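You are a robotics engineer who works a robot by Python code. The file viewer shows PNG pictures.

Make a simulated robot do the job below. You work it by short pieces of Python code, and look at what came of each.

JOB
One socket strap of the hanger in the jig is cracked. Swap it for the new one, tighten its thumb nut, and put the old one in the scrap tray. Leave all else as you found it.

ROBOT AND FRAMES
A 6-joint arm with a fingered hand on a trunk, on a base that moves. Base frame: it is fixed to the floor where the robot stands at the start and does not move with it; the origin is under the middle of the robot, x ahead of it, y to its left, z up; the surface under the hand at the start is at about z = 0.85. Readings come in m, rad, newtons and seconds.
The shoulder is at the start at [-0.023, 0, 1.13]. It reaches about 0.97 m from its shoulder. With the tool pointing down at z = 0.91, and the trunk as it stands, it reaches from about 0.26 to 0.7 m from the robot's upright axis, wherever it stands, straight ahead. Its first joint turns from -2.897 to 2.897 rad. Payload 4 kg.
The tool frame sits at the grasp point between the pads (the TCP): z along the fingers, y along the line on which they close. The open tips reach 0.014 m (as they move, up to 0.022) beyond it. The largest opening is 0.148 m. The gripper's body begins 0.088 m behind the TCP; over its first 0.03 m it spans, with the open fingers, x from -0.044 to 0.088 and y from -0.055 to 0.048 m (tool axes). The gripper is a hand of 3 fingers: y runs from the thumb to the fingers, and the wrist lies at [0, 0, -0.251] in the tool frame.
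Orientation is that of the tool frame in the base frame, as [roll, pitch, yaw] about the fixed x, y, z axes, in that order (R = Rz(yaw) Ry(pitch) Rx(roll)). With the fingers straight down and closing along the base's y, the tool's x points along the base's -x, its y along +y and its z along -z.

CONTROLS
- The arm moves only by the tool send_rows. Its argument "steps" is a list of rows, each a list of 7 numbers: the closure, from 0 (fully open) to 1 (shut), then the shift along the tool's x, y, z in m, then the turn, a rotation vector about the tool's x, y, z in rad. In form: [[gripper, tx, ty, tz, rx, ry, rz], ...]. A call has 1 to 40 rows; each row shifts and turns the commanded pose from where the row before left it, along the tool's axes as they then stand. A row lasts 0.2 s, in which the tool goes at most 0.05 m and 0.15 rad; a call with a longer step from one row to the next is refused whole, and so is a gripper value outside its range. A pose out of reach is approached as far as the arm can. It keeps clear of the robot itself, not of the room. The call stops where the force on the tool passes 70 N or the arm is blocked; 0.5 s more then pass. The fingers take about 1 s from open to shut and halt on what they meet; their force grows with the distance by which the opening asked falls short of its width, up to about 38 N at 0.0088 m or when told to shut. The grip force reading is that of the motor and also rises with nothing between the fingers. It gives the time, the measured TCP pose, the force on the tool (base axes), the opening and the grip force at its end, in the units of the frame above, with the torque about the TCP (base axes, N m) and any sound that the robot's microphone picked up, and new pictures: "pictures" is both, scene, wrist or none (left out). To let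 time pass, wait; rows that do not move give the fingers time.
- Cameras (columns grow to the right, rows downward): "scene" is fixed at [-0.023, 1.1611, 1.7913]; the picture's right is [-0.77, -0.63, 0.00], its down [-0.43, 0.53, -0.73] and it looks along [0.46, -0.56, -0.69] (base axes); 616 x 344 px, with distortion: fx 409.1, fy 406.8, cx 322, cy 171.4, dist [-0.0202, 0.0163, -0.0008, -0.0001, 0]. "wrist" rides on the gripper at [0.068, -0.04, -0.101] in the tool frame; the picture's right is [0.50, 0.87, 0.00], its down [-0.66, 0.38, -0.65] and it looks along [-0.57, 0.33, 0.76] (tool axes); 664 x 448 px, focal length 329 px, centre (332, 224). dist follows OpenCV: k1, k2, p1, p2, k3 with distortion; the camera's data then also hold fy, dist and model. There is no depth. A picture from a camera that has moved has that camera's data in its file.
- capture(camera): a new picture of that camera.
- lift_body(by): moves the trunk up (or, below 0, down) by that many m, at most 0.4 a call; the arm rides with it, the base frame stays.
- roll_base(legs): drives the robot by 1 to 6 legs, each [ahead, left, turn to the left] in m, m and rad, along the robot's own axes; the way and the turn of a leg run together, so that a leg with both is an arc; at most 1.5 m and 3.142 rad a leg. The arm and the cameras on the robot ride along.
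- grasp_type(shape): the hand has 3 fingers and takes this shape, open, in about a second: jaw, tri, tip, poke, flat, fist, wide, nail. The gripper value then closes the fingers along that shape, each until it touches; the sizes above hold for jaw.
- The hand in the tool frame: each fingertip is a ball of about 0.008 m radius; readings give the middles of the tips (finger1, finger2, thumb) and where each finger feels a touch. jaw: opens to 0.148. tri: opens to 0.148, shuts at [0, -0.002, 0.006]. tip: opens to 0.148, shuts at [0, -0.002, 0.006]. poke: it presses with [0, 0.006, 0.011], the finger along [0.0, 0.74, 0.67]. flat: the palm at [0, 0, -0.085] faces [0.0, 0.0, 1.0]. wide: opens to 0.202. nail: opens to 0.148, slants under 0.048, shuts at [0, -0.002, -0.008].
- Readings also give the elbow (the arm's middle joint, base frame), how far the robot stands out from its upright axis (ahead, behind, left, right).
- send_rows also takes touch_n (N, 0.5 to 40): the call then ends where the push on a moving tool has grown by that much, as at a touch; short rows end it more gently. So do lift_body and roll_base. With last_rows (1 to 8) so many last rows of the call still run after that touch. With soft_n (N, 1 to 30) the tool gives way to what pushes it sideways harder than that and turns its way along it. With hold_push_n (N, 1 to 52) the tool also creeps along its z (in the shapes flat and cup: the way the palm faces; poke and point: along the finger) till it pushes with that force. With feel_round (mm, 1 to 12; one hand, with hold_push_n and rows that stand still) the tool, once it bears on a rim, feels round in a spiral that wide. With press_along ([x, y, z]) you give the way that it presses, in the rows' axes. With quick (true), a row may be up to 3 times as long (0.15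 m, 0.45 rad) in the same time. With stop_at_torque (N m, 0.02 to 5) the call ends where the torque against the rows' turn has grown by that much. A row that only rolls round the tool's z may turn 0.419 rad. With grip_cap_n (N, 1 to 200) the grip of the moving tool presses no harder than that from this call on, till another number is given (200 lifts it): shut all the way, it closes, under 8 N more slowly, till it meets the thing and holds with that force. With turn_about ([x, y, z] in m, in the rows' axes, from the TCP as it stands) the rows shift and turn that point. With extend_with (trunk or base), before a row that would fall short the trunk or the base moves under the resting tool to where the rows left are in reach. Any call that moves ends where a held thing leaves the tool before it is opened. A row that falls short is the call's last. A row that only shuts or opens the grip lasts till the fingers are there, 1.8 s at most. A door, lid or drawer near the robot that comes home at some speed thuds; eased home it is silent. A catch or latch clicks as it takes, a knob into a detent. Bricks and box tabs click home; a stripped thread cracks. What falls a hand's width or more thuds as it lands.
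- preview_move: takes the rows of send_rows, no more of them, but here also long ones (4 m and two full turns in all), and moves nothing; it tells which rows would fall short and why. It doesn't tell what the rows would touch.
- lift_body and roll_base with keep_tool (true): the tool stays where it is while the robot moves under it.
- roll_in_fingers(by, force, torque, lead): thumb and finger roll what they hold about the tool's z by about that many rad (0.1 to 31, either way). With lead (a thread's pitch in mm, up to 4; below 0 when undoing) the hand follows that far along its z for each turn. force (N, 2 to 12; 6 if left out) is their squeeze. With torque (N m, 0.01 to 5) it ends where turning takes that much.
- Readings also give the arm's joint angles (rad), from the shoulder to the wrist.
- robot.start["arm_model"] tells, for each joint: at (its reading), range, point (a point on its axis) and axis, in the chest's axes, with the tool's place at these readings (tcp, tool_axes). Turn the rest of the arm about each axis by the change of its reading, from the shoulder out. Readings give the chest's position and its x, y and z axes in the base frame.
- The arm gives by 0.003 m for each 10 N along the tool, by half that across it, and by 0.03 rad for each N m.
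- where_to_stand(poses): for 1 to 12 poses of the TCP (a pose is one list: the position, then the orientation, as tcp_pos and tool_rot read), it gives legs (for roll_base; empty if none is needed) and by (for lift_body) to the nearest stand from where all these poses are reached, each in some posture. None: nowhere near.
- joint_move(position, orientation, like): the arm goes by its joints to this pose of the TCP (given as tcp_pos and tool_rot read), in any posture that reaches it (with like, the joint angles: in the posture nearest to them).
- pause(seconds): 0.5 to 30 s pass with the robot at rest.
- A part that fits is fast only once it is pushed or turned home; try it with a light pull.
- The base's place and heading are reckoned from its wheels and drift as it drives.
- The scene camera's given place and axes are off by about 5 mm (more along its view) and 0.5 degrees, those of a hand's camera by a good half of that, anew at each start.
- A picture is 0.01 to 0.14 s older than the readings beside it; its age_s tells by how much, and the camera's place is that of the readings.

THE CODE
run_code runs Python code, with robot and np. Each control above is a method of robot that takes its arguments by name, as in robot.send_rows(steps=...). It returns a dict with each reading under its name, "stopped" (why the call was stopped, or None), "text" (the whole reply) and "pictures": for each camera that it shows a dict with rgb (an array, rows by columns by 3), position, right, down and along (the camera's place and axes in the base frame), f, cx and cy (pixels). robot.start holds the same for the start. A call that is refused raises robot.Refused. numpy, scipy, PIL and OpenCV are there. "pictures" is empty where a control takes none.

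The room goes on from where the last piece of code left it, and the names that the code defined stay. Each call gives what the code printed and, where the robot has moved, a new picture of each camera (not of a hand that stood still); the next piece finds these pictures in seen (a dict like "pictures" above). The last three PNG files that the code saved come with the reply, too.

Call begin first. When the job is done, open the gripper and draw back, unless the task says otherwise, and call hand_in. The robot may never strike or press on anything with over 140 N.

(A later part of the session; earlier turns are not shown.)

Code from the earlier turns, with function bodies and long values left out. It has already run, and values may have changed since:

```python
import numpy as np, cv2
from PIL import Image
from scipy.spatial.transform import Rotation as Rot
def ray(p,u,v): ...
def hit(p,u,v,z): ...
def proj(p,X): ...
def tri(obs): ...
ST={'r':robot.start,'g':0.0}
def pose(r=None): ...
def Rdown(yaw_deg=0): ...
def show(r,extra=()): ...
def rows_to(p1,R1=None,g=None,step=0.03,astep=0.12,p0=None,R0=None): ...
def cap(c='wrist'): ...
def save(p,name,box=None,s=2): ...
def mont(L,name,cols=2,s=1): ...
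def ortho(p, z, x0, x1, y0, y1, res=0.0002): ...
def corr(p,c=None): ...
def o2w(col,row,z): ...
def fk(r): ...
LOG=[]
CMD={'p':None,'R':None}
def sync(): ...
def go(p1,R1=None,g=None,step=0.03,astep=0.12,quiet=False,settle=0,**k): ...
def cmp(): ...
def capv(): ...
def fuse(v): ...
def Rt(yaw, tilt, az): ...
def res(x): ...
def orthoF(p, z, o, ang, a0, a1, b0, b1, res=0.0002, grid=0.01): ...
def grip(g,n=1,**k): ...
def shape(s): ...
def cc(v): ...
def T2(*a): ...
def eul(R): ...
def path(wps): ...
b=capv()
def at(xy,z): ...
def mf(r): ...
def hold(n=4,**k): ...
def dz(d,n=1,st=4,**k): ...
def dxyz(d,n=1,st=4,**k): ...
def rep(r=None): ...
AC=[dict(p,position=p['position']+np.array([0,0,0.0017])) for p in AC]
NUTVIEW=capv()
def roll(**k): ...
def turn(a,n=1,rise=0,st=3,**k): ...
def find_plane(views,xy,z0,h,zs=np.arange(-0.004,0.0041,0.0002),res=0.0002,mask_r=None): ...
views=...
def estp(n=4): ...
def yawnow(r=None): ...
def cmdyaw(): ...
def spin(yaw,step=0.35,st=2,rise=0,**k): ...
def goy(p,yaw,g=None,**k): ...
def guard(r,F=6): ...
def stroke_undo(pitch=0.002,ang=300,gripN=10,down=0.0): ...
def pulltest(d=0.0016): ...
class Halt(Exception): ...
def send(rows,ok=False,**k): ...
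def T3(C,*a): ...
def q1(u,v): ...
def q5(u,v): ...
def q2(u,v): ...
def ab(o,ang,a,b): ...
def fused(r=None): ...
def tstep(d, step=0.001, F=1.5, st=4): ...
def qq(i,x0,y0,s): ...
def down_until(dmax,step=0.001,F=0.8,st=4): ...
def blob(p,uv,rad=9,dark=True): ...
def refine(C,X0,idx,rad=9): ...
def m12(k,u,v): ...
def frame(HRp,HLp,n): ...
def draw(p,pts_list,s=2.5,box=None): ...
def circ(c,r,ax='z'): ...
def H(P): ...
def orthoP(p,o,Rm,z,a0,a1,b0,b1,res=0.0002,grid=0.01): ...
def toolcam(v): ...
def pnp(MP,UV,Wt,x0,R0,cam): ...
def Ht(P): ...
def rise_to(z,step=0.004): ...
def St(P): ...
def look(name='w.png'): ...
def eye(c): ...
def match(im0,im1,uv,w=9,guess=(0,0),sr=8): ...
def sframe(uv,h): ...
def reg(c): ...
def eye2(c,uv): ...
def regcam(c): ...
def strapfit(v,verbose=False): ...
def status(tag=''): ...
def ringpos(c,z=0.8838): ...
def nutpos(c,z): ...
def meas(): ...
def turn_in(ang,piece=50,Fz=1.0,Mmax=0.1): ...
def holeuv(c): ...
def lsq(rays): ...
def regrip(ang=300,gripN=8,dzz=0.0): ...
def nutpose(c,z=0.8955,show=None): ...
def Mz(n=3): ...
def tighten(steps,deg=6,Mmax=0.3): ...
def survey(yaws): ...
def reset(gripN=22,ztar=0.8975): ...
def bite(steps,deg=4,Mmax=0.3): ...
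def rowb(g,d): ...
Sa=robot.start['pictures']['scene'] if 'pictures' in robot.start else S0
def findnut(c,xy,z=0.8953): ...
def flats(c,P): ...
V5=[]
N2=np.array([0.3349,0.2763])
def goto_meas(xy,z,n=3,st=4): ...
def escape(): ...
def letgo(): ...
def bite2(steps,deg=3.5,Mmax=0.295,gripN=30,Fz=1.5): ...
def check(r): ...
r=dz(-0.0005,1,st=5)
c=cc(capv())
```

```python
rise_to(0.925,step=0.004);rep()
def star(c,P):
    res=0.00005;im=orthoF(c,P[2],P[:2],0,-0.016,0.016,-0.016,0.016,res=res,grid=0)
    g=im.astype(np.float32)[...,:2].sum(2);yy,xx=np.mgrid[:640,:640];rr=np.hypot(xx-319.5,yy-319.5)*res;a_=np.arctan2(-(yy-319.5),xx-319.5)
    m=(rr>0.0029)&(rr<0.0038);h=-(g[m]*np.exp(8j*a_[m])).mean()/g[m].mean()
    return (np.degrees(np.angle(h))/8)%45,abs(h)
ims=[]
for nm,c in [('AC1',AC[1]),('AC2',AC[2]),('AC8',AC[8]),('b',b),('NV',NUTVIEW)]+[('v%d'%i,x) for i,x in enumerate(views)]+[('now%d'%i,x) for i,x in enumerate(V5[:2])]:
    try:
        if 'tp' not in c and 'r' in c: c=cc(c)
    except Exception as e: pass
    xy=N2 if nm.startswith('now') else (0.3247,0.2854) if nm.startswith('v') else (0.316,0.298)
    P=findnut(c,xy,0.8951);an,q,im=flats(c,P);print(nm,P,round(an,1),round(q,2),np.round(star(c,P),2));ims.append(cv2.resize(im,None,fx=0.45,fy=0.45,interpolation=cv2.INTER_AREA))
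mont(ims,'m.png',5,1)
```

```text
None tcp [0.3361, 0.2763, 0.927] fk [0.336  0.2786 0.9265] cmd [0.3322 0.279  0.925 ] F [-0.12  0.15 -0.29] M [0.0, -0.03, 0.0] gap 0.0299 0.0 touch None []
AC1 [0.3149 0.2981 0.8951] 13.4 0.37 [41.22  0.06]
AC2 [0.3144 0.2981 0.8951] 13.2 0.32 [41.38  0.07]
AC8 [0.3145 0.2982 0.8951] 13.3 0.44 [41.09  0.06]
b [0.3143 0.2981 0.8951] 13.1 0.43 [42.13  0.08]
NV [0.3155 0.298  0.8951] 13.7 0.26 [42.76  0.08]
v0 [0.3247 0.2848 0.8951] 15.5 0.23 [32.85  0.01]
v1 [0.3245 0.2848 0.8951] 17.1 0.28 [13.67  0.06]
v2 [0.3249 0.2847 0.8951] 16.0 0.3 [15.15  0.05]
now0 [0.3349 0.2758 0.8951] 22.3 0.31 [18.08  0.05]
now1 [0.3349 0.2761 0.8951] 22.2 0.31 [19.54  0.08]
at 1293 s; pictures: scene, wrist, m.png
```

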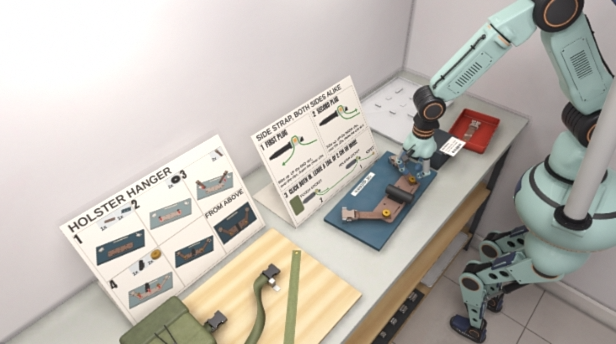

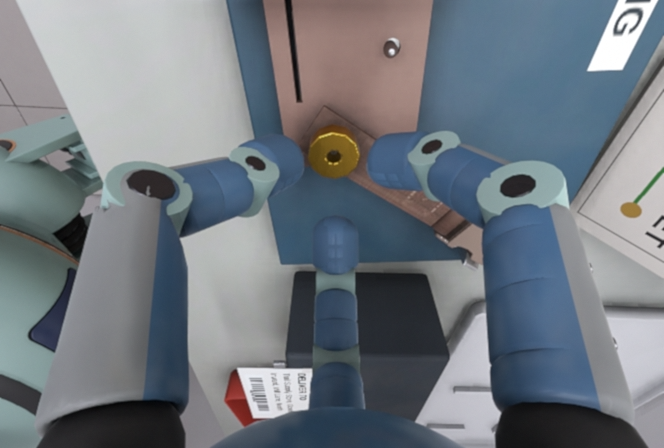

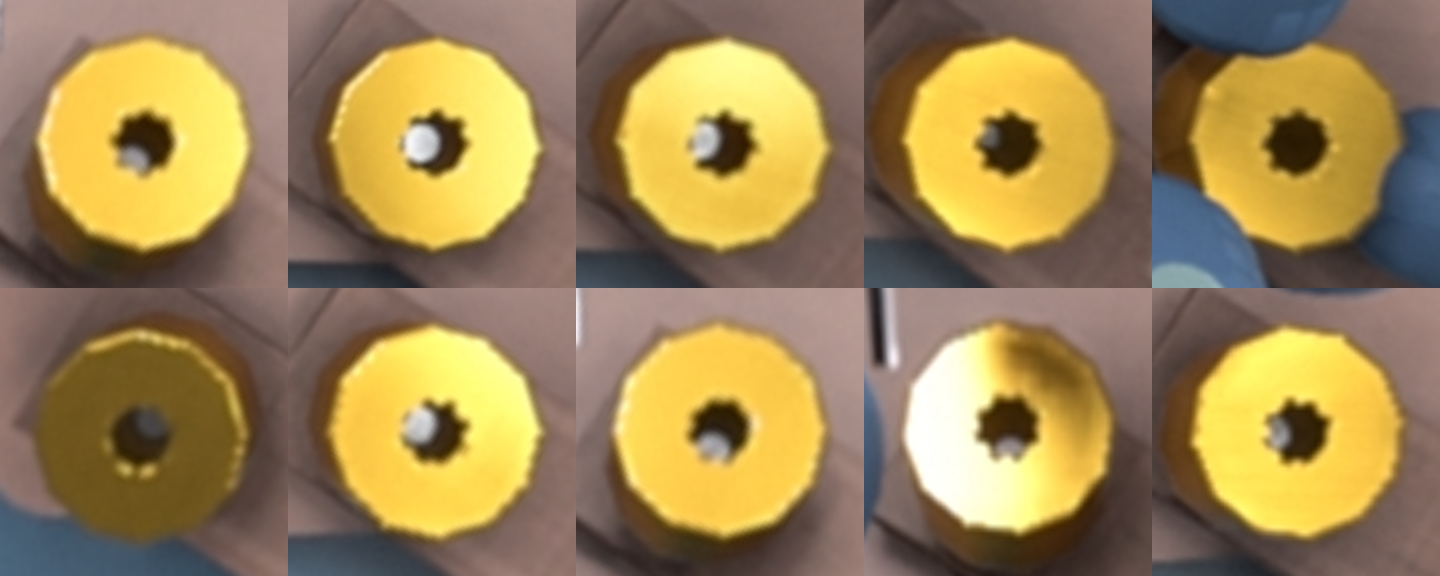

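```python
def dump(t0,t1):
    lt=None
    for r,p,R in LOG:
        if t0<r['time']<t1 and r['grasp_force']>9 and r.get('touch'):
            y=round(yawnow(r),1)
            if lt is not None and abs(y-lt[0])<1 and abs(r['grasp_force']-lt[1])<3: continue
            lt=(y,r['grasp_force'])
            F=np.array(r['fingertips'])*1000;s=''
            for f,t in zip(F,r['touch']):
                s+=' | r%4.1f a%4.0f z%4.1f'%(np.hypot(*f[:2]),np.degrees(np.arctan2(f[1],f[0])),f[2])
                if t: t=np.array(t)*1000;s+=' t r%4.1f a%4.0f z%4.1f'%(np.hypot(*t[:2]),np.degrees(np.arctan2(t[1],t[0])),t[2])
            tl=Rot.from_euler('xyz',r['tool_rot']).as_matrix()[:2,2]
            print(r['time'],y,r['grasp_force'],'z%.4f'%((r['tcp_pos'][2]+fk(r)[0][2]-0.0005)/2),'Mz%5.2f'%r['moment'][2],np.degrees(tl).round(1),s)
for a_,b_ in[(200,212),(1118,1143),(1150,1171),(1180,1195),(1204,1214),(1260,1269),(1279,1291)]:
    dump(a_,b_);print()
```

```text
203.6 -193.4 20.4 z0.8991 Mz 0.03 [-0.1  0.2]  | r15.4 a  28 z 5.9 t r12.1 a  35 z 6.1 | r18.0 a 150 z 5.8 t r12.7 a 154 z 4.9 | r15.3 a -88 z 4.7 t r10.2 a -95 z 5.4
205.1 -189.1 19.5 z0.8989 Mz 0.00 [-0.2  0.1]  | r14.7 a  30 z 5.5 t r10.6 a  44 z 6.5 | r17.8 a 154 z 5.0 t r13.1 a 159 z 4.5 | r15.3 a -88 z 4.7 t r 9.4 a -95 z 5.0
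206.3 -184.5 19.8 z0.8991 Mz-0.10 [0. 0.]  | r16.0 a  34 z 5.0 t r10.5 a  41 z 5.7 | r17.8 a 154 z 5.0 t r13.0 a 155 z 4.7 | r15.3 a -88 z 4.7 t r10.3 a -98 z 4.6
207.8 -179.8 20.0 z0.8995 Mz-0.13 [0.2 0.1]  | r15.2 a  38 z 5.7 t r10.6 a  43 z 5.4 | r17.6 a 157 z 5.2 t r13.4 a 153 z 5.0 | r15.3 a -88 z 4.7 t r11.2 a-102 z 5.0
209.1 -179.9 31.8 z0.8989 Mz-0.25 [0.2 0.1]  | r14.6 a  34 z 4.4 t r10.0 a  34 z 5.2 | r17.9 a 153 z 5.1 t r14.1 a 153 z 4.2 | r14.0 a -92 z 4.5 t r 9.9 a -93 z 4.2
210.6 -175.6 31.7 z0.8981 Mz-0.32 [ 0.1 -0.1]  | r14.6 a  34 z 4.4 t r10.4 a  43 z 4.6 | r18.1 a 157 z 5.1 t r14.4 a 155 z 5.3 | r14.0 a -92 z 4.5 t r 9.8 a-101 z 3.3

1124.6 13.0 10.6 z0.8973 Mz-0.02 [ 0.1 -0. ]  | r17.1 a  29 z 6.1 t r12.8 a  25 z 9.3 | r16.9 a 151 z 6.1 t r12.2 a 155 z 5.0 | r17.0 a -91 z 5.5 t r12.3 a -93 z 5.1
1125.7 13.0 21.6 z0.8972 Mz-0.01 [ 0.1 -0.1]  | r16.4 a  35 z 5.3 t r11.4 a  26 z 6.3 | r16.2 a 152 z 4.8 t r12.6 a 158 z 5.5 | r17.0 a -91 z 5.5 t r12.0 a -97 z 4.8
1126.8 8.1 22.1 z0.8972 Mz 0.06 [ 0.2 -0. ]  | r15.5 a  32 z 4.2 t r11.8 a  27 z 5.9 | r16.0 a 145 z 5.6 t r11.7 a 151 z 4.3 | r16.2 a -90 z 5.4 t r11.9 a -90 z 4.8
1128.9 3.0 21.8 z0.8974 Mz 0.08 [ 0.1 -0.1]  | r15.4 a  27 z 4.3 t r11.4 a  20 z 5.9 | r16.0 a 145 z 5.6 t r11.0 a 148 z 5.4 | r17.9 a -92 z 4.9 t r12.5 a -91 z 5.1
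1131.2 -1.9 22.1 z0.8973 Mz 0.15 [-0.1  0. ]  | r16.2 a  31 z 5.3 t r11.5 a  28 z 5.1 | r15.4 a 146 z 5.7 t r11.5 a 154 z 5.3 | r17.9 a -92 z 4.9 t r12.5 a -91 z 5.3
1133.1 -7.1 22.1 z0.8971 Mz 0.15 [-0.   0.2]  | r16.2 a  31 z 5.3 t r11.0 a  21 z 4.5 | r15.4 a 146 z 5.7 t r11.3 a 154 z 5.3 | r17.9 a -92 z 4.9 t r11.7 a -89 z 5.1
1135.1 -11.8 22.9 z0.8978 Mz 0.17 [-0.   0.2]  | r15.5 a  26 z 4.7 t r10.6 a  21 z 5.0 | r15.4 a 146 z 5.7 t r10.8 a 160 z 4.7 | r17.9 a -92 z 4.9 t r12.3 a -91 z 5.2
1137.6 -16.8 21.5 z0.8974 Mz 0.22 [-0.2  0.2]  | r14.4 a  27 z 5.3 t r10.5 a  21 z 4.0 | r16.0 a 154 z 5.0 t r11.8 a 166 z 5.2 | r17.9 a -92 z 4.9 t r13.1 a -91 z 4.8
1139.6 -21.8 21.6 z0.8971 Mz 0.17 [-0.   0.2]  | r15.6 a  25 z 4.5 t r10.7 a  18 z 5.8 | r16.0 a 154 z 5.0 t r 9.9 a 165 z 4.5 | r17.9 a -92 z 4.9 t r13.3 a -92 z 4.5

1150.4 13.2 24.1 z0.8977 Mz 0.02 [-0.2 -0. ]  | r17.1 a  27 z 4.9 t r11.9 a  28 z 4.3 | r15.5 a 161 z 3.5 t r10.6 a 159 z 4.5 | r15.7 a -90 z 5.2 t r11.4 a -84 z 5.3
1151.5 8.1 23.8 z0.8978 Mz-0.02 [-0.2  0.1]  | r17.2 a  24 z 5.8 t r13.2 a  25 z 5.7 | r15.3 a 150 z 4.7 t r10.4 a 144 z 4.6 | r15.2 a -87 z 4.7 t r 9.8 a -82 z 5.5
1153.9 3.4 23.8 z0.8980 Mz 0.09 [-0.5  0.2]  | r17.2 a  24 z 5.8 t r13.0 a  22 z 6.2 | r14.9 a 144 z 3.6 t r 9.9 a 140 z 4.1 | r15.2 a -87 z 4.7 t r 9.5 a -79 z 5.1
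1157.5 -1.6 23.9 z0.8984 Mz 0.16 [-0.2 -0. ]  | r17.6 a  27 z 6.1 t r13.4 a  29 z 5.9 | r15.9 a 145 z 5.0 t r11.3 a 143 z 5.2 | r15.2 a -87 z 4.7 t r10.8 a -83 z 5.6
1161.1 -6.6 23.5 z0.8985 Mz 0.17 [-0.2  0.1]  | r16.9 a  29 z 4.4 t r13.5 a  34 z 4.8 | r15.9 a 145 z 5.0 t r11.5 a 144 z 4.8 | r15.2 a -87 z 4.7 t r10.6 a -85 z 5.2
1164.7 -11.4 23.3 z0.8980 Mz 0.20 [-0.2  0. ]  | r16.9 a  29 z 4.4 t r12.8 a  35 z 4.2 | r15.9 a 145 z 5.0 t r11.3 a 143 z 5.1 | r15.2 a -87 z 4.7 t r 9.3 a -90 z 4.5
1168.3 -16.4 24.1 z0.8980 Mz 0.13 [ 0.2 -0. ]  | r15.5 a  33 z 4.5 t r11.8 a  38 z 4.5 | r18.9 a 142 z 4.9 t r12.8 a 144 z 4.4 | r14.2 a -89 z 4.6 t r 9.5 a -98 z 5.1

1182.6 7.6 10.6 z0.8979 Mz 0.04 [-0.2  0. ]  | r17.4 a  33 z 6.0 t r14.1 a  20 z 9.8 | r16.4 a 148 z 5.6 t r12.0 a 148 z 5.1 | r16.6 a -90 z 4.5 t r10.8 a -87 z 6.6
1183.7 7.6 21.7 z0.8978 Mz 0.00 [-0.2  0. ]  | r16.3 a  28 z 6.2 t r11.6 a  24 z 5.6 | r16.6 a 147 z 5.4 t r11.1 a 149 z 5.3 | r16.2 a -88 z 4.6 t r11.2 a -80 z 5.1
1184.7 3.8 21.7 z0.8974 Mz 0.03 [-0.2  0. ]  | r17.5 a  26 z 6.0 t r12.7 a  24 z 5.9 | r14.9 a 147 z 5.1 t r11.0 a 146 z 5.0 | r16.2 a -88 z 4.6 t r11.5 a -84 z 5.1
1186.0 -0.1 30.6 z0.8972 Mz 0.06 [-0.2  0.1]  | r17.1 a  24 z 6.0 t r13.0 a  29 z 6.5 | r14.0 a 146 z 3.8 t r10.3 a 139 z 4.3 | r15.3 a -91 z 4.8 t r11.3 a -84 z 5.1
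1187.6 -4.3 31.1 z0.8976 Mz 0.16 [-0.3 -0. ]  | r17.5 a  22 z 5.8 t r13.0 a  21 z 7.2 | r14.0 a 146 z 3.8 t r 8.9 a 132 z 3.5 | r15.2 a -93 z 4.2 t r10.9 a -82 z 5.3
1189.6 -8.1 30.5 z0.8976 Mz 0.28 [-0.5 -0. ]  | r17.5 a  22 z 5.8 t r13.6 a  27 z 6.9 | r14.0 a 146 z 3.8 t r 9.6 a 139 z 4.2 | r15.1 a -90 z 5.4 t r12.2 a -77 z 5.3
1191.6 -11.6 30.2 z0.8968 Mz 0.35 [-0.2 -0. ]  | r17.3 a  24 z 6.1 t r14.5 a  29 z 9.0 | r14.4 a 151 z 4.1 t r 9.2 a 153 z 4.6 | r15.2 a -91 z 3.2 t r11.1 a -79 z 4.2

1205.6 -119.1 10.5 z0.8972 Mz 0.00 [-0.3 -0.2]  | r16.4 a  29 z 5.2 t r10.8 a  35 z 5.9 | r17.6 a 150 z 5.6 t r12.4 a 150 z 6.0 | r15.5 a -90 z 4.6 t r10.7 a -96 z 5.1
1207.8 -119.0 31.1 z0.8979 Mz 0.04 [-0.3 -0.2]  | r14.9 a  24 z 3.7 t r10.4 a  36 z 3.6 | r17.2 a 149 z 5.2 t r12.8 a 150 z 5.0 | r15.1 a -90 z 4.6 t r 9.6 a -96 z 4.7
1209.0 -122.2 30.8 z0.8975 Mz 0.18 [-0.2 -0.3]  | r14.9 a  24 z 3.7 t r10.1 a  33 z 4.5 | r17.1 a 147 z 5.1 t r12.4 a 148 z 5.1 | r15.1 a -90 z 4.6 t r 9.7 a -88 z 4.8
1210.3 -126.0 30.6 z0.8980 Mz 0.22 [-0.2 -0.2]  | r15.7 a  29 z 3.4 t r10.8 a  33 z 3.7 | r17.3 a 151 z 5.0 t r12.9 a 150 z 5.3 | r15.1 a -90 z 4.6 t r 9.7 a -92 z 5.3
1211.6 -129.2 30.8 z0.8982 Mz 0.23 [-0.2 -0.2]  | r15.2 a  27 z 4.6 t r10.7 a  37 z 3.8 | r16.7 a 149 z 5.1 t r13.7 a 151 z 4.9 | r15.1 a -90 z 4.6 t r 9.5 a -95 z 3.9
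1212.9 -133.0 30.6 z0.8975 Mz 0.26 [-0.1 -0.3]  | r15.2 a  27 z 4.6 t r11.3 a  35 z 3.5 | r17.9 a 149 z 4.7 t r13.5 a 152 z 4.8 | r15.0 a -90 z 4.0 t r10.4 a -90 z 3.7

1260.6 -98.1 10.0 z0.8973 Mz 0.00 [-0.2 -0.4]  | r17.2 a  27 z 6.6 t r11.5 a  29 z 6.2 | r18.0 a 148 z 4.7 t r12.8 a 146 z 7.1 | r15.9 a -90 z 5.0 t r10.8 a -84 z 5.6
1262.5 -98.1 29.8 z0.8963 Mz-0.01 [ 0.1 -0.3]  | r16.1 a  31 z 4.8 t r12.4 a  36 z 6.7 | r15.2 a 161 z 3.2 t r10.5 a 155 z 4.4 | r14.9 a -90 z 4.1 t r 9.9 a -85 z 3.8
1263.3 -101.8 29.7 z0.8963 Mz-0.03 [ 0.2 -0. ]  | r16.8 a  28 z 5.0 t r14.1 a  33 z 8.0 | r15.2 a 157 z 4.0 t r11.7 a 155 z 4.4 | r14.9 a -90 z 4.1 t r10.7 a -85 z 3.8
1264.1 -105.4 30.3 z0.8962 Mz 0.01 [ 0.4 -0.1]  | r17.8 a  26 z 4.4 t r14.3 a  34 z 9.4 | r14.8 a 155 z 4.7 t r11.0 a 144 z 4.2 | r14.9 a -90 z 4.1 t r 9.2 a -85 z 4.2
1264.9 -108.4 30.1 z0.8962 Mz 0.02 [ 0.4 -0.1]  | r18.8 a  22 z 5.1 t r15.3 a  30 z 9.5 | r15.3 a 148 z 3.8 t r10.3 a 137 z 4.6 | r14.9 a -90 z 4.1 t r10.9 a -84 z 4.3
1265.9 -112.0 30.2 z0.8962 Mz 0.10 [ 0.5 -0. ]  | r18.4 a  18 z 4.2 t r15.7 a  25 z10.4 | r14.8 a 145 z 3.5 t r 9.6 a 134 z 4.2 | r14.9 a -90 z 4.1 t r11.0 a -82 z 4.8

1280.4 -101.2 11.6 z0.8972 Mz 0.01 [ 0.2 -0.3]  | r17.2 a  29 z 6.4 t r11.5 a  31 z 5.7 | r15.0 a 150 z 4.7 t r11.2 a 152 z 4.6 | r17.9 a -92 z 5.3 t r13.2 a -84 z 5.8
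1283.5 -101.2 29.7 z0.8970 Mz 0.03 [0.5 0.1]  | r16.7 a  33 z 6.0 t r14.8 a  41 z10.0 | r14.3 a 150 z 4.4 t r10.5 a 146 z 5.2 | r15.8 a -92 z 5.0 t r12.1 a -88 z 5.0
1284.3 -104.3 29.7 z0.8966 Mz 0.10 [ 0.4 -0. ]  | r17.0 a  30 z 5.6 t r15.4 a  43 z10.6 | r13.9 a 147 z 5.0 t r10.7 a 146 z 4.9 | r15.8 a -92 z 5.0 t r12.1 a -86 z 4.8
1285.1 -107.8 30.2 z0.8973 Mz 0.16 [0.6 0.1]  | r17.8 a  25 z 5.8 t r16.4 a  39 z11.7 | r13.9 a 146 z 5.3 t r 9.7 a 134 z 5.0 | r15.8 a -92 z 5.0 t r12.7 a -88 z 4.9
1286.1 -111.1 29.8 z0.8974 Mz 0.22 [0.7 0.2]  | r19.1 a  25 z 5.8 t r17.1 a  36 z12.4 | r14.4 a 138 z 5.0 t r11.1 a 132 z 5.1 | r15.9 a -88 z 5.0 t r12.0 a -82 z 5.3
1287.1 -114.3 30.2 z0.8979 Mz 0.36 [0.5 0. ]  | r18.6 a  21 z 6.6 t r17.1 a  34 z12.5 | r14.4 a 138 z 5.0 t r10.5 a 134 z 5.7 | r17.1 a -88 z 5.1 t r12.1 a -80 z 5.3
1288.1 -117.5 30.3 z0.8979 Mz 0.45 [0.5 0.3]  | r19.2 a  21 z 6.0 t r16.1 a  32 z13.9 | r14.4 a 138 z 5.0 t r10.4 a 130 z 4.8 | r17.1 a -88 z 5.1 t r11.6 a -80 z 4.7
at 1293 s; pictures: none, as the robot has not moved
```

```python
goto_meas(N2,0.912,3);goto_meas(N2,0.8995,4)
P,T,an,c=survey([-160,-70,60])
y=an+30*np.round((19-an)/30)
spin(y,st=3);e=P-T
dxyz([e[0],e[1],0.8974-T[2]],2,st=6);c=cc(capv());print(y,c['tp'],nutpose(c,0.8948));rep()
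```

```text
-160 [0.3347 0.2761 0.9002] [0.3347 0.2781 0.8955] 19.6 0.34 [ 0.11 -0.25 -0.17] None
-70 [0.3336 0.2765 0.9001] [0.3338 0.2774 0.8955] 19.8 0.39 [ 0.19  0.16 -0.06] None
60 [0.3325 0.2766 0.9002] [0.3345 0.2779 0.8955] 20.3 0.31 [-0.13  0.04  0.16] None
nut [0.3343 0.2777 0.8952] hand [0.3336 0.2764 0.9002] flats 19.898823
19.898823 [0.3339 0.2771 0.8972] (array([0.3348, 0.2778, 0.8948]), np.float32(19.715843), np.float32(0.4281707))
None tcp [0.3337, 0.2769, 0.8978] fk [0.3346 0.2779 0.8974] cmd [0.3314 0.2796 0.8961] F [0.35 0.15 0.85] M [-0.03, 0.01, 0.01] gap 0.0299 0.0 touch [None, None, [-0.0055, -0.0248, 0.0154]] []
at 1304 s; pictures: scene, wrist
```

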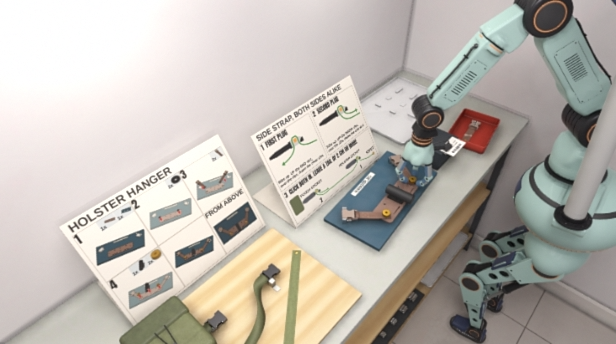

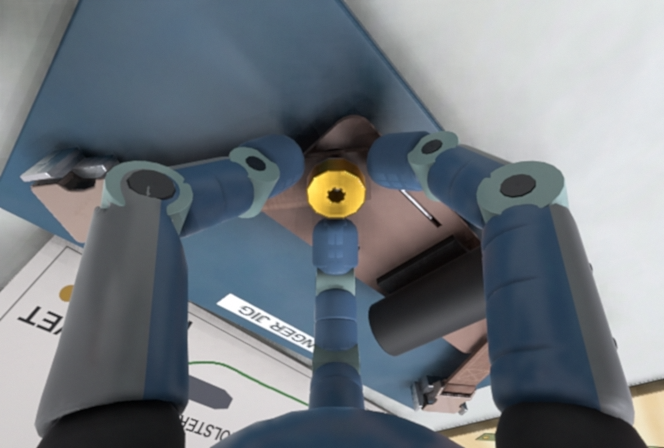

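```python
def bite3(steps,deg=3.5,Mmax=0.305,gripN=30,Fz=1.0,an0=19.7):
    r=hold(8,grip_cap_n=gripN);rep()
    if check(r) is None:return False
    hi=0;tot=0;prev=an0
    for i in range(steps):
        down=float(np.clip((Fz-mf(r)[2])*0.00012,-0.0002,0.0002))
        r=turn(np.radians(deg),1,rise=-down,st=2,ok=True,touch_n=7)
        tz=check(r)
        if tz is None:return False
        m=r['moment'][2];c=cc(capv());P,an,q=nutpose(c,0.8948);tot+=(prev-an+10)%30-10;prev=an
        print('yaw',round(yawnow(),1),'Mz',m,'F',mf(r),'nut',round(an,1),'tot',round(tot,1),round(q,2),'gap',r['finger_gap'],r['grasp_force'],tz,'z',round(c['tp'][2],4),'off',((P-c['tp'])[:2]*1000).round(1),[(k,r[k]) for k in r if 'sound' in k or 'heard' in k])
        hi+=(m>Mmax and max(tz)<7.5)
        if hi>=2 or m>0.42 or tot>20:break
    letgo();return True
dxyz([0.0005,0.0004,0],1,st=0);spin(16,st=4)
grip(1.0,1,grip_cap_n=5);r=hold(5,grip_cap_n=12);rep()
ok=bite3(10)
c=cc(capv());print(c['tp'],nutpose(c,0.8948))
```

```text
None tcp [0.3358, 0.2757, 0.8978] fk [0.3356 0.2783 0.8976] cmd [0.3319 0.28   0.8961] F [-0.1  -0.81  0.2 ] M [-0.01, -0.02, -0.01] gap 0.0194 11.8 touch [[0.0102, 0.0072, 0.0049], [-0.0099, 0.0063, 0.0047], [-0.0012, -0.0124, 0.0065]] []
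None tcp [0.335, 0.2759, 0.8985] fk [0.3346 0.2777 0.8973] cmd [0.3319 0.28   0.8961] F [-1.08 -1.86 -0.02] M [0.0, -0.02, -0.06] gap 0.0198 30.0 touch [[0.0099, 0.0061, 0.0058], [-0.0098, 0.006, 0.0052], [-0.001, -0.0115, 0.0049]] []
yaw 12.4 Mz 0.0 F [-0.47 -0.81  0.31] nut 19.9 tot -0.2 0.22 gap 0.0198 30.1 [4.9, 5.1, 4.6] z 0.8976 off [1.2 1.7] []
yaw 9.0 Mz 0.03 F [-0.06 -0.92  0.12] nut 18.8 tot 0.9 0.19 gap 0.0197 29.4 [4.5, 5.4, 5.0] z 0.8971 off [1.  1.3] []
yaw 5.6 Mz 0.12 F [-0.99 -0.59  0.1 ] nut 19.3 tot 0.4 0.21 gap 0.0197 29.6 [5.0, 5.4, 4.6] z 0.8974 off [1.2 1.3] []
yaw 2.3 Mz 0.23 F [-1.64 -0.63  0.39] nut 18.0 tot 1.7 0.17 gap 0.0198 29.6 [4.5, 5.3, 4.8] z 0.897 off [1.2 1.2] []
yaw -0.9 Mz 0.32 F [-2.41  1.18 -0.18] nut 18.2 tot 1.5 0.21 gap 0.0195 30.2 [5.3, 5.2, 5.5] z 0.897 off [1.3 1.4] []
yaw -4.3 Mz 0.34 F [-2.77 -0.96  0.13] nut 12.7 tot 7.0 0.19 gap 0.0196 30.1 [4.2, 5.2, 5.1] z 0.8961 off [1.  0.8] []
None tcp [0.3378, 0.2784, 0.8985] fk [0.3362 0.2787 0.8976] cmd [0.3319 0.28   0.8955] F [0.66 1.05 1.19] M [0.06, 0.0, 0.01] gap 0.0289 0.0 touch None []
[0.3364 0.2785 0.8972] (array([0.3353, 0.2767, 0.8948]), np.float32(14.299075), np.float32(0.32298017))
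at 1318 s; pictures: scene, wrist
```

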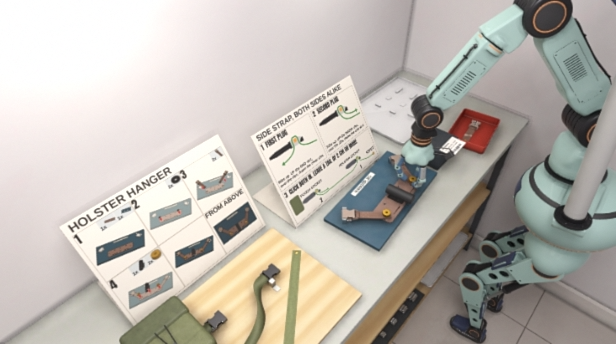

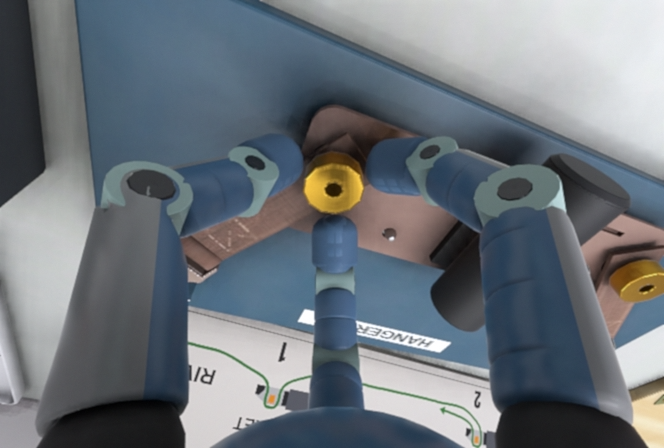

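```python
r=hold(3);rep()
rise_to(0.915,step=0.003);rep()
rise_to(0.985,step=0.02)
grip(0.0,1)
V6=[]
for p,y in [((0.40,0.23,1.0),-30),((0.42,0.20,1.0),-70),((0.42,0.19,1.0),20)]:
    go(p,Rdown(y),quiet=True,settle=4);V6.append(cc(capv()))
mont([x['rgb'] for x in V6],'m.png',2,1)
mont([orthoF(x,0.8667,(0.45,0.20),0,-0.08,0.10,-0.10,0.08,res=0.0004) for x in V6],'o.png',3,1)
```

```text
None tcp [0.3378, 0.2784, 0.8985] fk [0.3362 0.2787 0.8976] cmd [0.3319 0.28   0.8955] F [ 0.12 -0.03 -0.38] M [0.02, 0.01, 0.02] gap 0.0291 0.1 touch None []
None tcp [0.3366, 0.2788, 0.9173] fk [0.3369 0.2788 0.9169] cmd [0.3319 0.28   0.915 ] F [ 0.17 -0.35  0.07] M [0.0, 0.02, 0.0] gap 0.0291 0.1 touch None []
at 1331 s; pictures: scene, wrist, m.png, o.png
```

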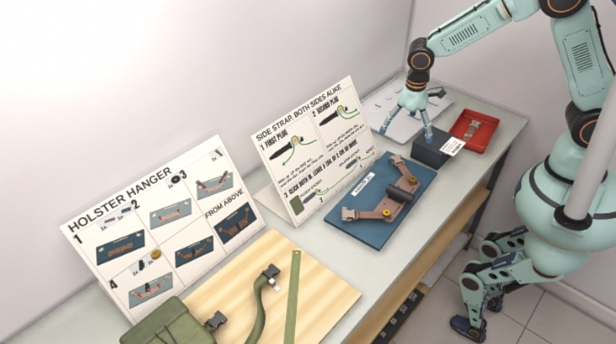

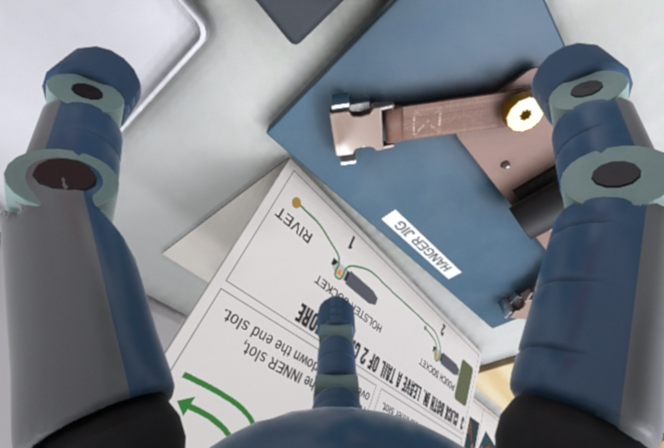

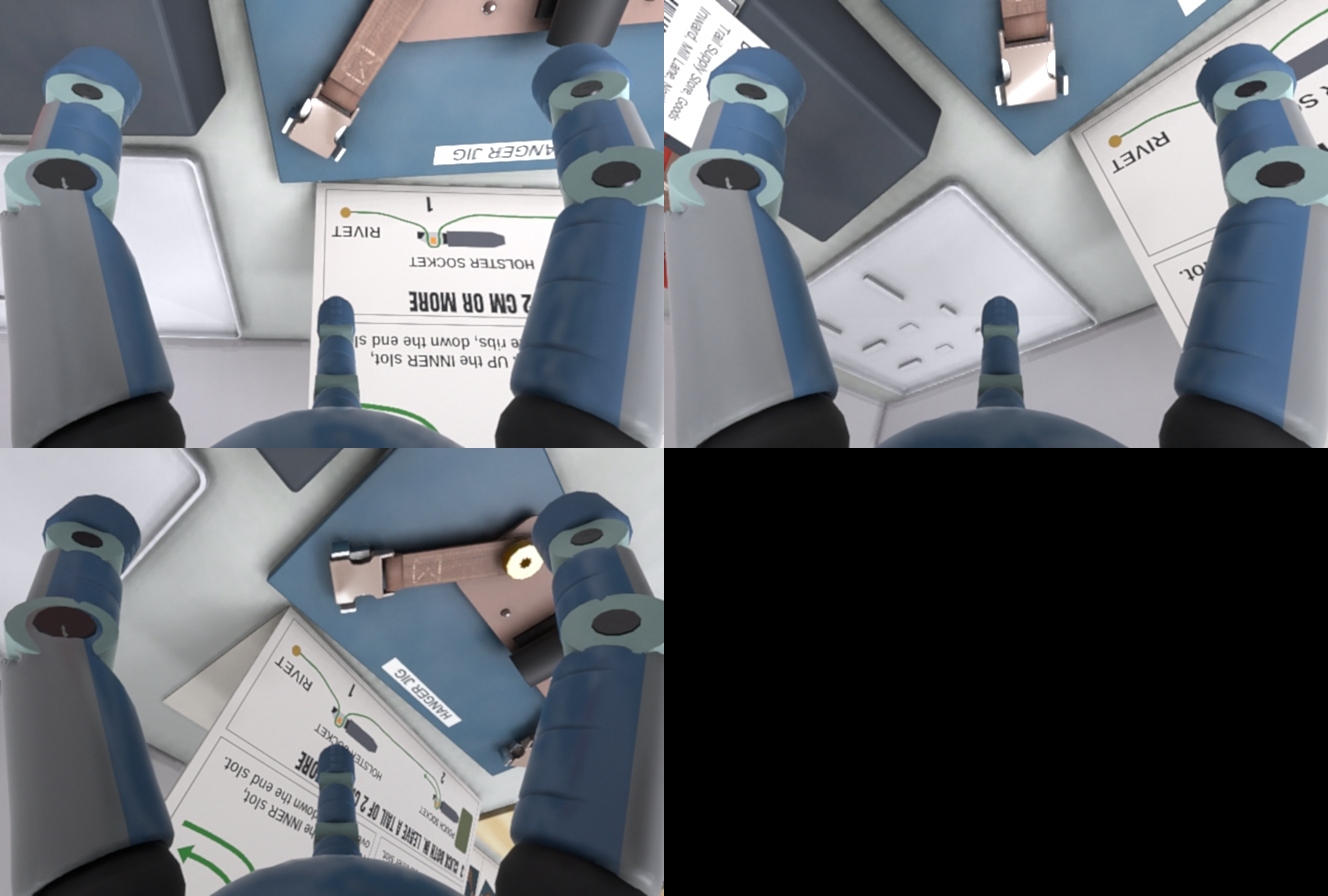

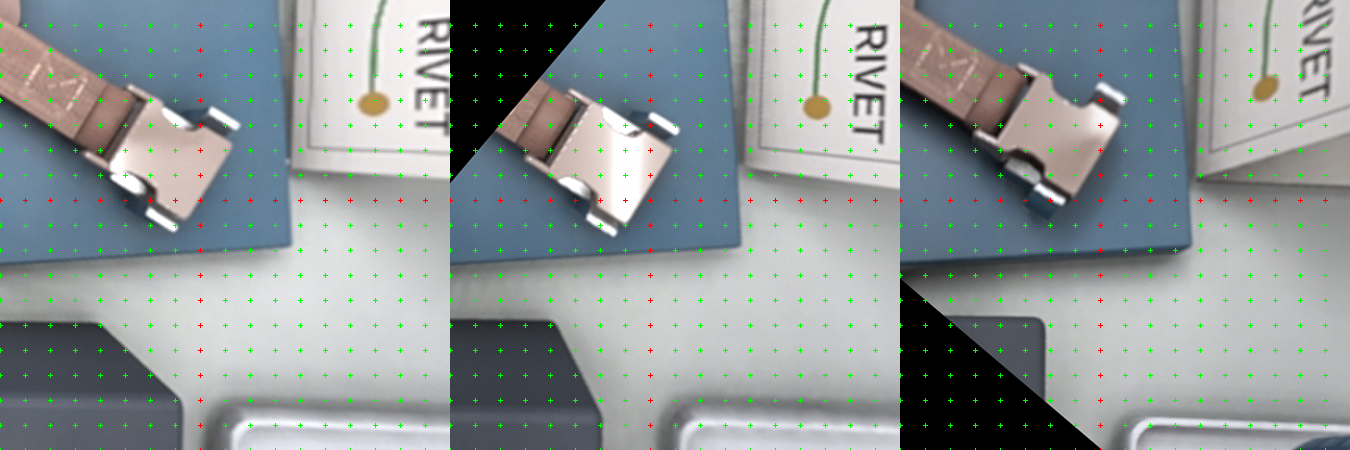

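```python
print('rivet dot',lsq([ray(V6[0],345,213),ray(V6[1],451,141),ray(V6[2],296,203)]))
print('box top corner',lsq([ray(V6[0],192,134),ray(V6[1],265,153),ray(V6[2],294,43)]))
print('jig corner',lsq([ray(V6[0],281,182),ray(V6[1],371,154),ray(V6[2],268,132)]))
print('poster foot',lsq([ray(V6[0],316,183),ray(V6[1],406,131),ray(V6[2],290,160)]))
tiltdir=np.array([0.7,-0.7,0]);tiltdir/=np.linalg.norm(tiltdir)
RP=Rot.from_rotvec(np.cross([0,0,1],tiltdir)*np.radians(18)).as_matrix()@Rdown(0)
print(-RP[:,2])
grip(1.0,2,grip_cap_n=10)
go([0.462,0.152,0.97],RP,quiet=True,settle=3)
go([0.462,0.152,0.925],RP,quiet=True,settle=4,step=0.01,touch_n=4);rep();print(estp(1),ST['r']['fingertips'])
s=cap('scene');Image.fromarray(cv2.resize(s['rgb'][90:210,340:500],None,fx=6,fy=6,interpolation=cv2.INTER_CUBIC)).save('s.png')
```

```text
rivet dot [0.5072 0.2378 0.8824]
box top corner [0.4144 0.146  0.9227]
jig corner [0.4856 0.1825 0.8666]
poster foot [0.4922 0.213  0.8587]
[ 0.2185 -0.2185  0.9511]
None tcp [0.4651, 0.1498, 0.9261] fk [0.4653 0.1517 0.9265] cmd [0.462 0.152 0.925] F [ 0.06  0.06 -0.22] M [0.01, -0.01, -0.05] gap 0.0 9.8 touch None []
[ 0.0029 -0.0013  0.001 ] [[0.0057, 0.0041, 0.0066], [-0.007, 0.0036, 0.006], [0.0004, -0.0064, 0.0058]]
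at 1341 s; pictures: scene, wrist, s.png
```

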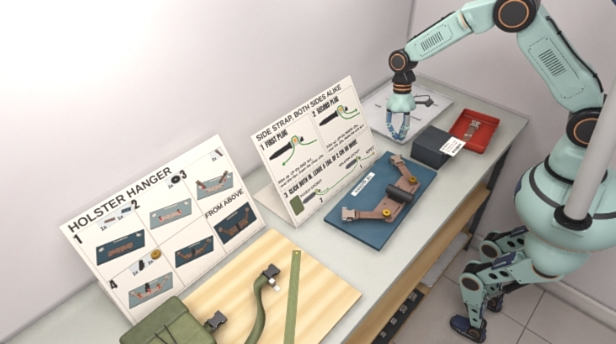

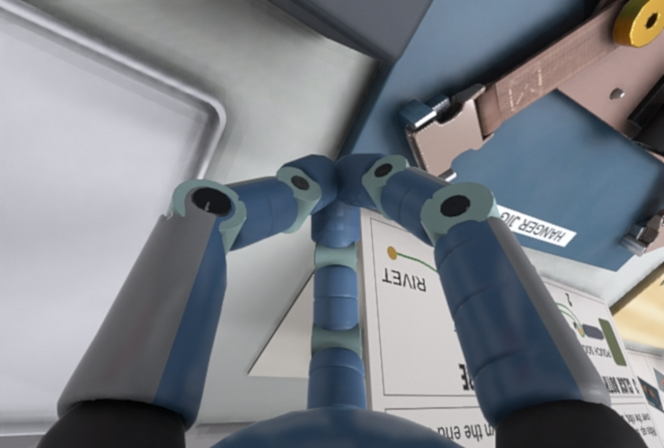

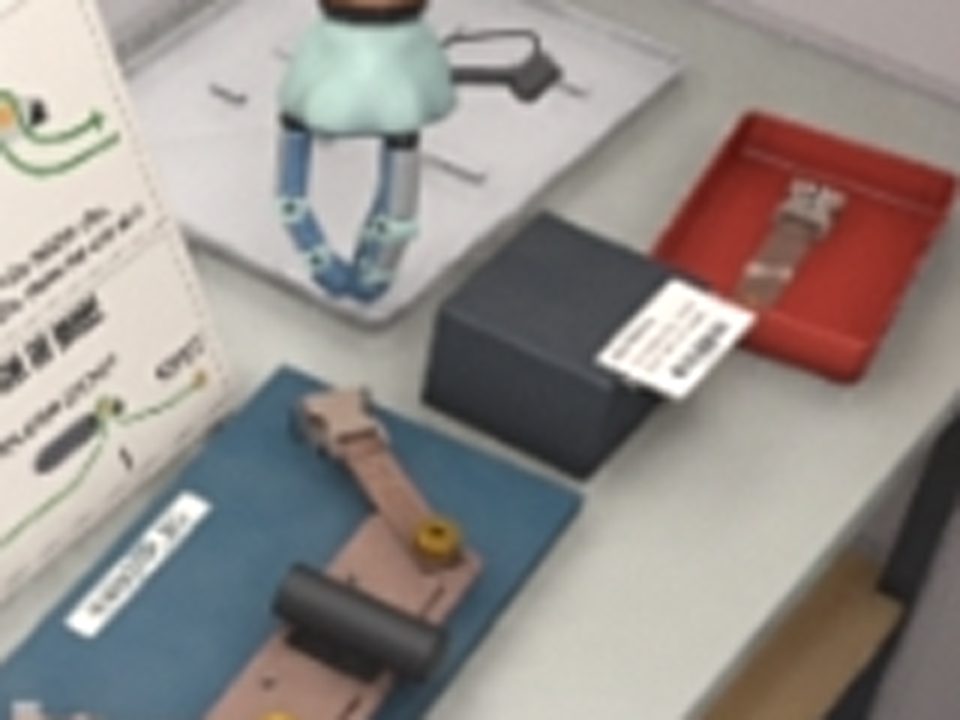

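```python
OFF=-estp(1)
go(at((0.458,0.156),0.895),RP,quiet=True,settle=3,step=0.008,touch_n=3);rep()
go(at((0.458,0.156),0.880),RP,quiet=True,settle=4,step=0.004,touch_n=3);rep()
OFF=-estp(1)
go(at((0.458,0.156),0.872),RP,quiet=True,settle=4,step=0.002,touch_n=3);rep()
s=cap('scene');Image.fromarray(cv2.resize(s['rgb'][90:210,340:500],None,fx=6,fy=6,interpolation=cv2.INTER_CUBIC)).save('s.png')
```

```text
None tcp [0.4583, 0.1535, 0.8963] fk [0.4581 0.1561 0.8954] cmd [0.4551 0.1573 0.894 ] F [-0.06  0.13 -0.26] M [0.02, -0.04, -0.01] gap 0.0 10.3 touch None []
None tcp [0.4583, 0.1542, 0.8811] fk [0.4583 0.1542 0.8804] cmd [0.4551 0.1573 0.879 ] F [ 0.1  -0.02 -0.07] M [0.01, 0.04, -0.03] gap 0.0 10.4 touch None []
None tcp [0.4572, 0.1549, 0.8726] fk [0.4567 0.1564 0.8721] cmd [0.455  0.1591 0.8705] F [ 0.02 -0.16 -0.16] M [0.0, 0.0, 0.04] gap 0.0 10.1 touch None []
at 1347 s; pictures: scene, wrist, s.png
```

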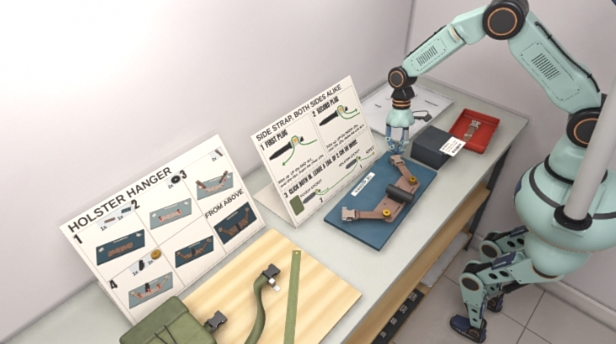

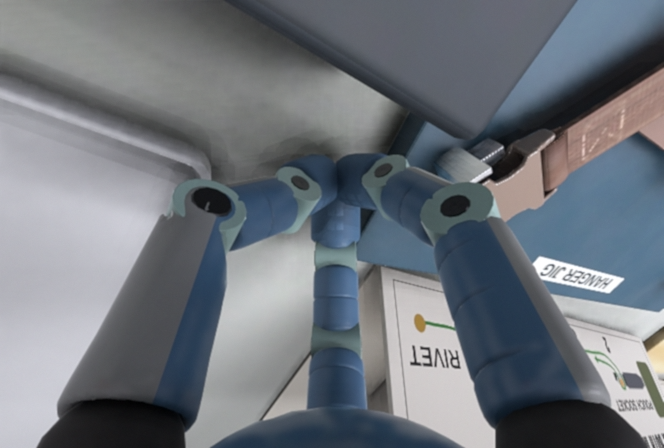

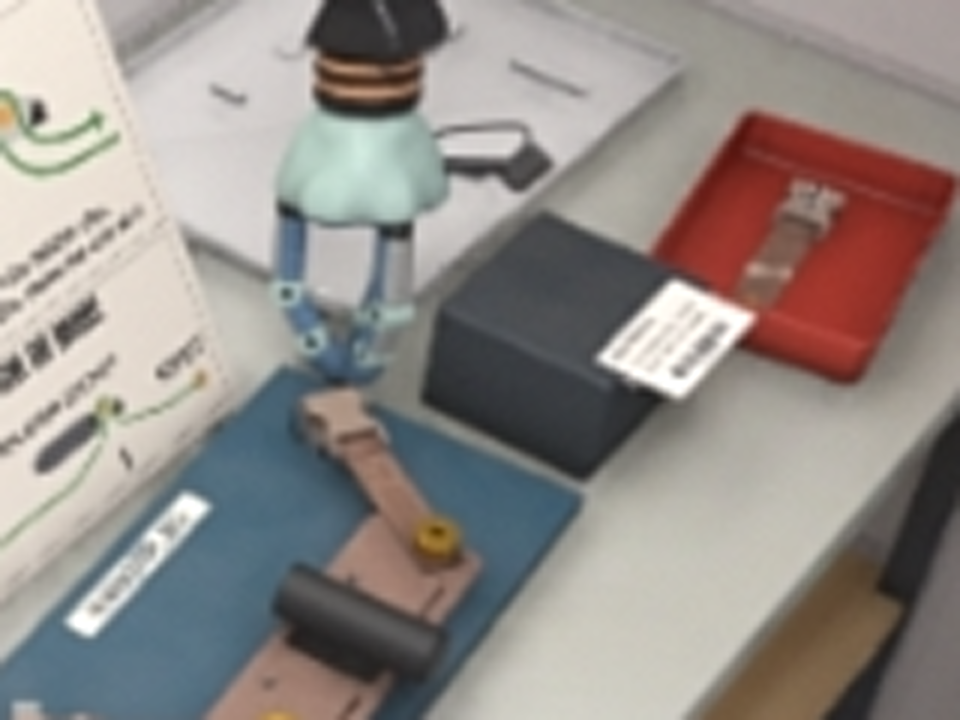

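```python
def jigpose(show=False):
    s=cap('scene')
    f=lambda x:cv2.cvtColor(orthoF(x,0.8667,(0.38,0.37),0,-0.14,0.16,-0.28,0.26,res=0.0006,grid=0),cv2.COLOR_RGB2GRAY).astype(np.float32)
    g0,g1=f(Sa),f(s);src=[];dst=[]
    for (u,v,w) in[(72,100,30),(378,108,26),(154,310,35),(347,335,26),(343,515,26),(58,716,28),(160,460,45)]:
        T=g0[v-w:v+w,u-w:u+w];R_=55;u0_,v0_=max(0,u-w-R_),max(0,v-w-R_)
        M=cv2.matchTemplate(g1[v0_:v+w+R_,u0_:u+w+R_],T,cv2.TM_CCOEFF_NORMED);j,i=np.unravel_index(M.argmax(),M.shape)
        if M.max()>0.85: src.append([u,-v]);dst.append([u0_+i+w,-(v0_+j+w)])
    src=np.array(src)*0.0006+[0.24,0.63];dst=np.array(dst)*0.0006+[0.24,0.63]
    a_,b_=src-src.mean(0),dst-dst.mean(0);an=np.arctan2((a_[:,0]*b_[:,1]-a_[:,1]*b_[:,0]).sum(),(a_*b_).sum())
    R2=np.array([[np.cos(an),-np.sin(an)],[np.sin(an),np.cos(an)]]);C0=np.array([0.372,0.382])
    d=R2@(C0-src.mean(0))+dst.mean(0)-C0
    return (d*1000).round(1),round(np.degrees(an),1),len(src),round(np.abs(a_@R2.T-b_).max()*1000,1)
print(jigpose())
for i in range(7):
    r=dxyz([0,0.002,0],1,st=3)
    if mf(r)[1]<-1.5:break
rep()
u_=np.array([np.cos(np.radians(130)),np.sin(np.radians(130)),0])
for i in range(5):
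    r=dxyz(u_*0.003,2,st=3);print(r['tcp_pos'],mf(r),r['moment'],r['finger_gap'],[t is not None for t in r.get('touch') or []],jigpose())
    if np.linalg.norm(mf(r))>20:break
```

```text
(array([ 11.4, -17.2]), np.float64(5.1), 7, np.float64(3.2))
None tcp [0.4575, 0.1666, 0.8748] fk [0.458  0.1682 0.8732] cmd [0.455  0.1711 0.8705] F [-0.02 -3.17  0.96] M [-0.01, 0.0, 0.03] gap 0.0 10.2 touch None []
[0.4574, 0.1677, 0.8726] [ 1.58 -7.14  2.14] [-0.03, -0.05, 0.02] 0.0 [] (array([ 11.5, -17.2]), np.float64(5.1), 7, np.float64(3.3))
[0.4549, 0.1687, 0.8746] [ 3.7  -9.77  2.81] [-0.05, -0.01, -0.01] 0.0 [] (array([ 11.4, -17.2]), np.float64(5.1), 7, np.float64(3.2))
Traceback (most recent call last):
  File "code157", line 21, in <module>
    r=dxyz(u_*0.003,2,st=3);print(r['tcp_pos'],mf(r),r['moment'],r['finger_gap'],[t is not None for t in r.get('touch') or []],jigpose())
  File "code23", line 6, in dxyz
    return send([[ST['g']]+[float(x) for x in v]+[0,0,0]]*n+[[ST['g'],0,0,0,0,0,0]]*st,**k)
  File "code47", line 16, in send
    raise Halt('off command %s\n'%(pm-p)+r['text'])
Halt: off command [ 0.0045 -0.0076  0.003 ]
time: 1355.7
tcp_pos: [0.4537, 0.1704, 0.8735]
tool_rot: [2.922, -0.22, -3.118]
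wrist_force: [4.1, -13.4, 2.1]
mean force: [4.71, -12.7, 2.23]
moment: [-0.09, 0.01, 0.0]
finger_gap: 0.0
grasp_force: 10.0
shape: tip
fingertips: [[0.0052, -0.0006, 0.0049], [-0.007, -0.0001, 0.0052], [-0.0002, -0.0092, 0.0069]]
joint angles: [-0.22, 0.691, 0.0, 1.653, 0.304, 0.867, -1.569]
elbow: [0.2655, 0.057, 1.3609]
joints allow a turn about the tool's z of: [4.538, -1.396]
trunk travel left (down, up): [-0.28, 0.037]
robot x, y, heading: [0.0009, 0.0014, 0.001]
stands out: [0.556, 0.274, 0.345, 0.26]
chest position: [-0.0523, -0.0016, 1.135]
chest axes: [[0.9918, 0.0, -0.1275], [0.0001, 1.0, 0.0012], [0.1275, -0.0013, 0.9918]]
at 1356 s; pictures: scene, wrist
```

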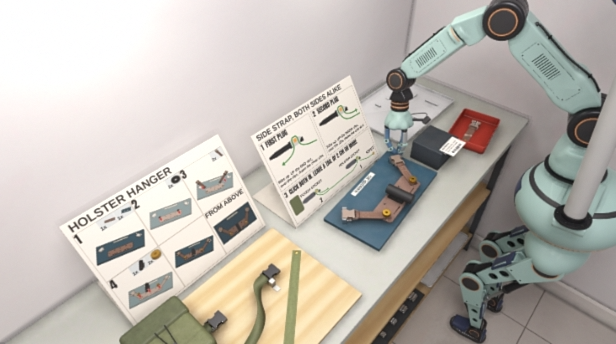

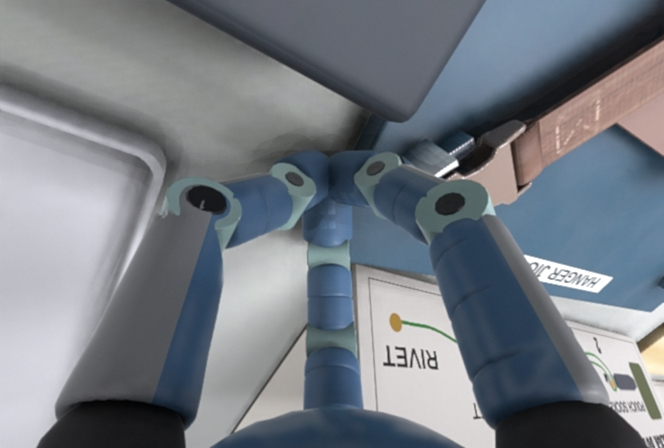

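```python
def push(d,n=2,st=3):
    try: r=dxyz(d,n,st=st)
    except Halt as e:
        if not str(e).startswith('off command'): raise
        r=ST['r']
    return r
u_=np.array([np.cos(np.radians(135)),np.sin(np.radians(135)),0])
for i in range(5):
    r=push(u_*0.003);jp=jigpose();print(r['tcp_pos'],mf(r),r['moment'],r['finger_gap'],r['fingertips'][0],jp)
    if np.linalg.norm(mf(r))>22 or r['tcp_pos'][2]>0.877 or jp[0][1]>-3:break
```

```text
[0.4522, 0.1712, 0.8743] [  6.35 -15.37   4.47] [-0.09, -0.03, -0.03] 0.0 [0.0041, -0.0008, 0.0044] (array([ 11.4, -17.2]), np.float64(5.1), 7, np.float64(3.2))
[0.4511, 0.172, 0.8758] [  7.34 -20.49   4.19] [-0.14, -0.04, -0.04] 0.0 [0.0043, -0.0021, 0.0048] (array([ 11.2, -17.2]), np.float64(5.1), 7, np.float64(3.2))
at 1358 s; pictures: scene, wrist
```

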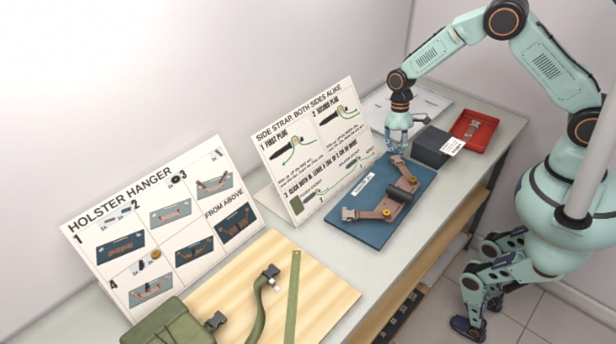

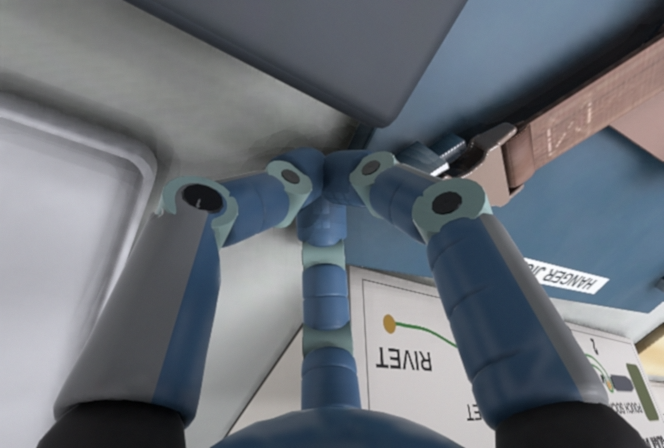

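```python
tgt=np.array([0.455,0.1591,0.8705]);d=tgt-CMD['p']
r=push(d,8,st=4);rep()
rise_to(0.93,step=0.008);rep();print(jigpose())
```

```text
None tcp [0.4574, 0.1554, 0.8731] fk [0.4575 0.1551 0.872 ] cmd [0.455  0.1591 0.8705] F [0.18 0.19 0.36] M [0.02, 0.02, 0.03] gap 0.0 10.3 touch None []
None tcp [0.4573, 0.1564, 0.933] fk [0.4581 0.1565 0.9312] cmd [0.455  0.1591 0.93  ] F [-0.15 -0.37  0.26] M [-0.02, -0.02, 0.01] gap 0.0 10.7 touch None []
(array([ 11.5, -17.1]), np.float64(5.1), 7, np.float64(3.3))
at 1363 s; pictures: scene, wrist
```

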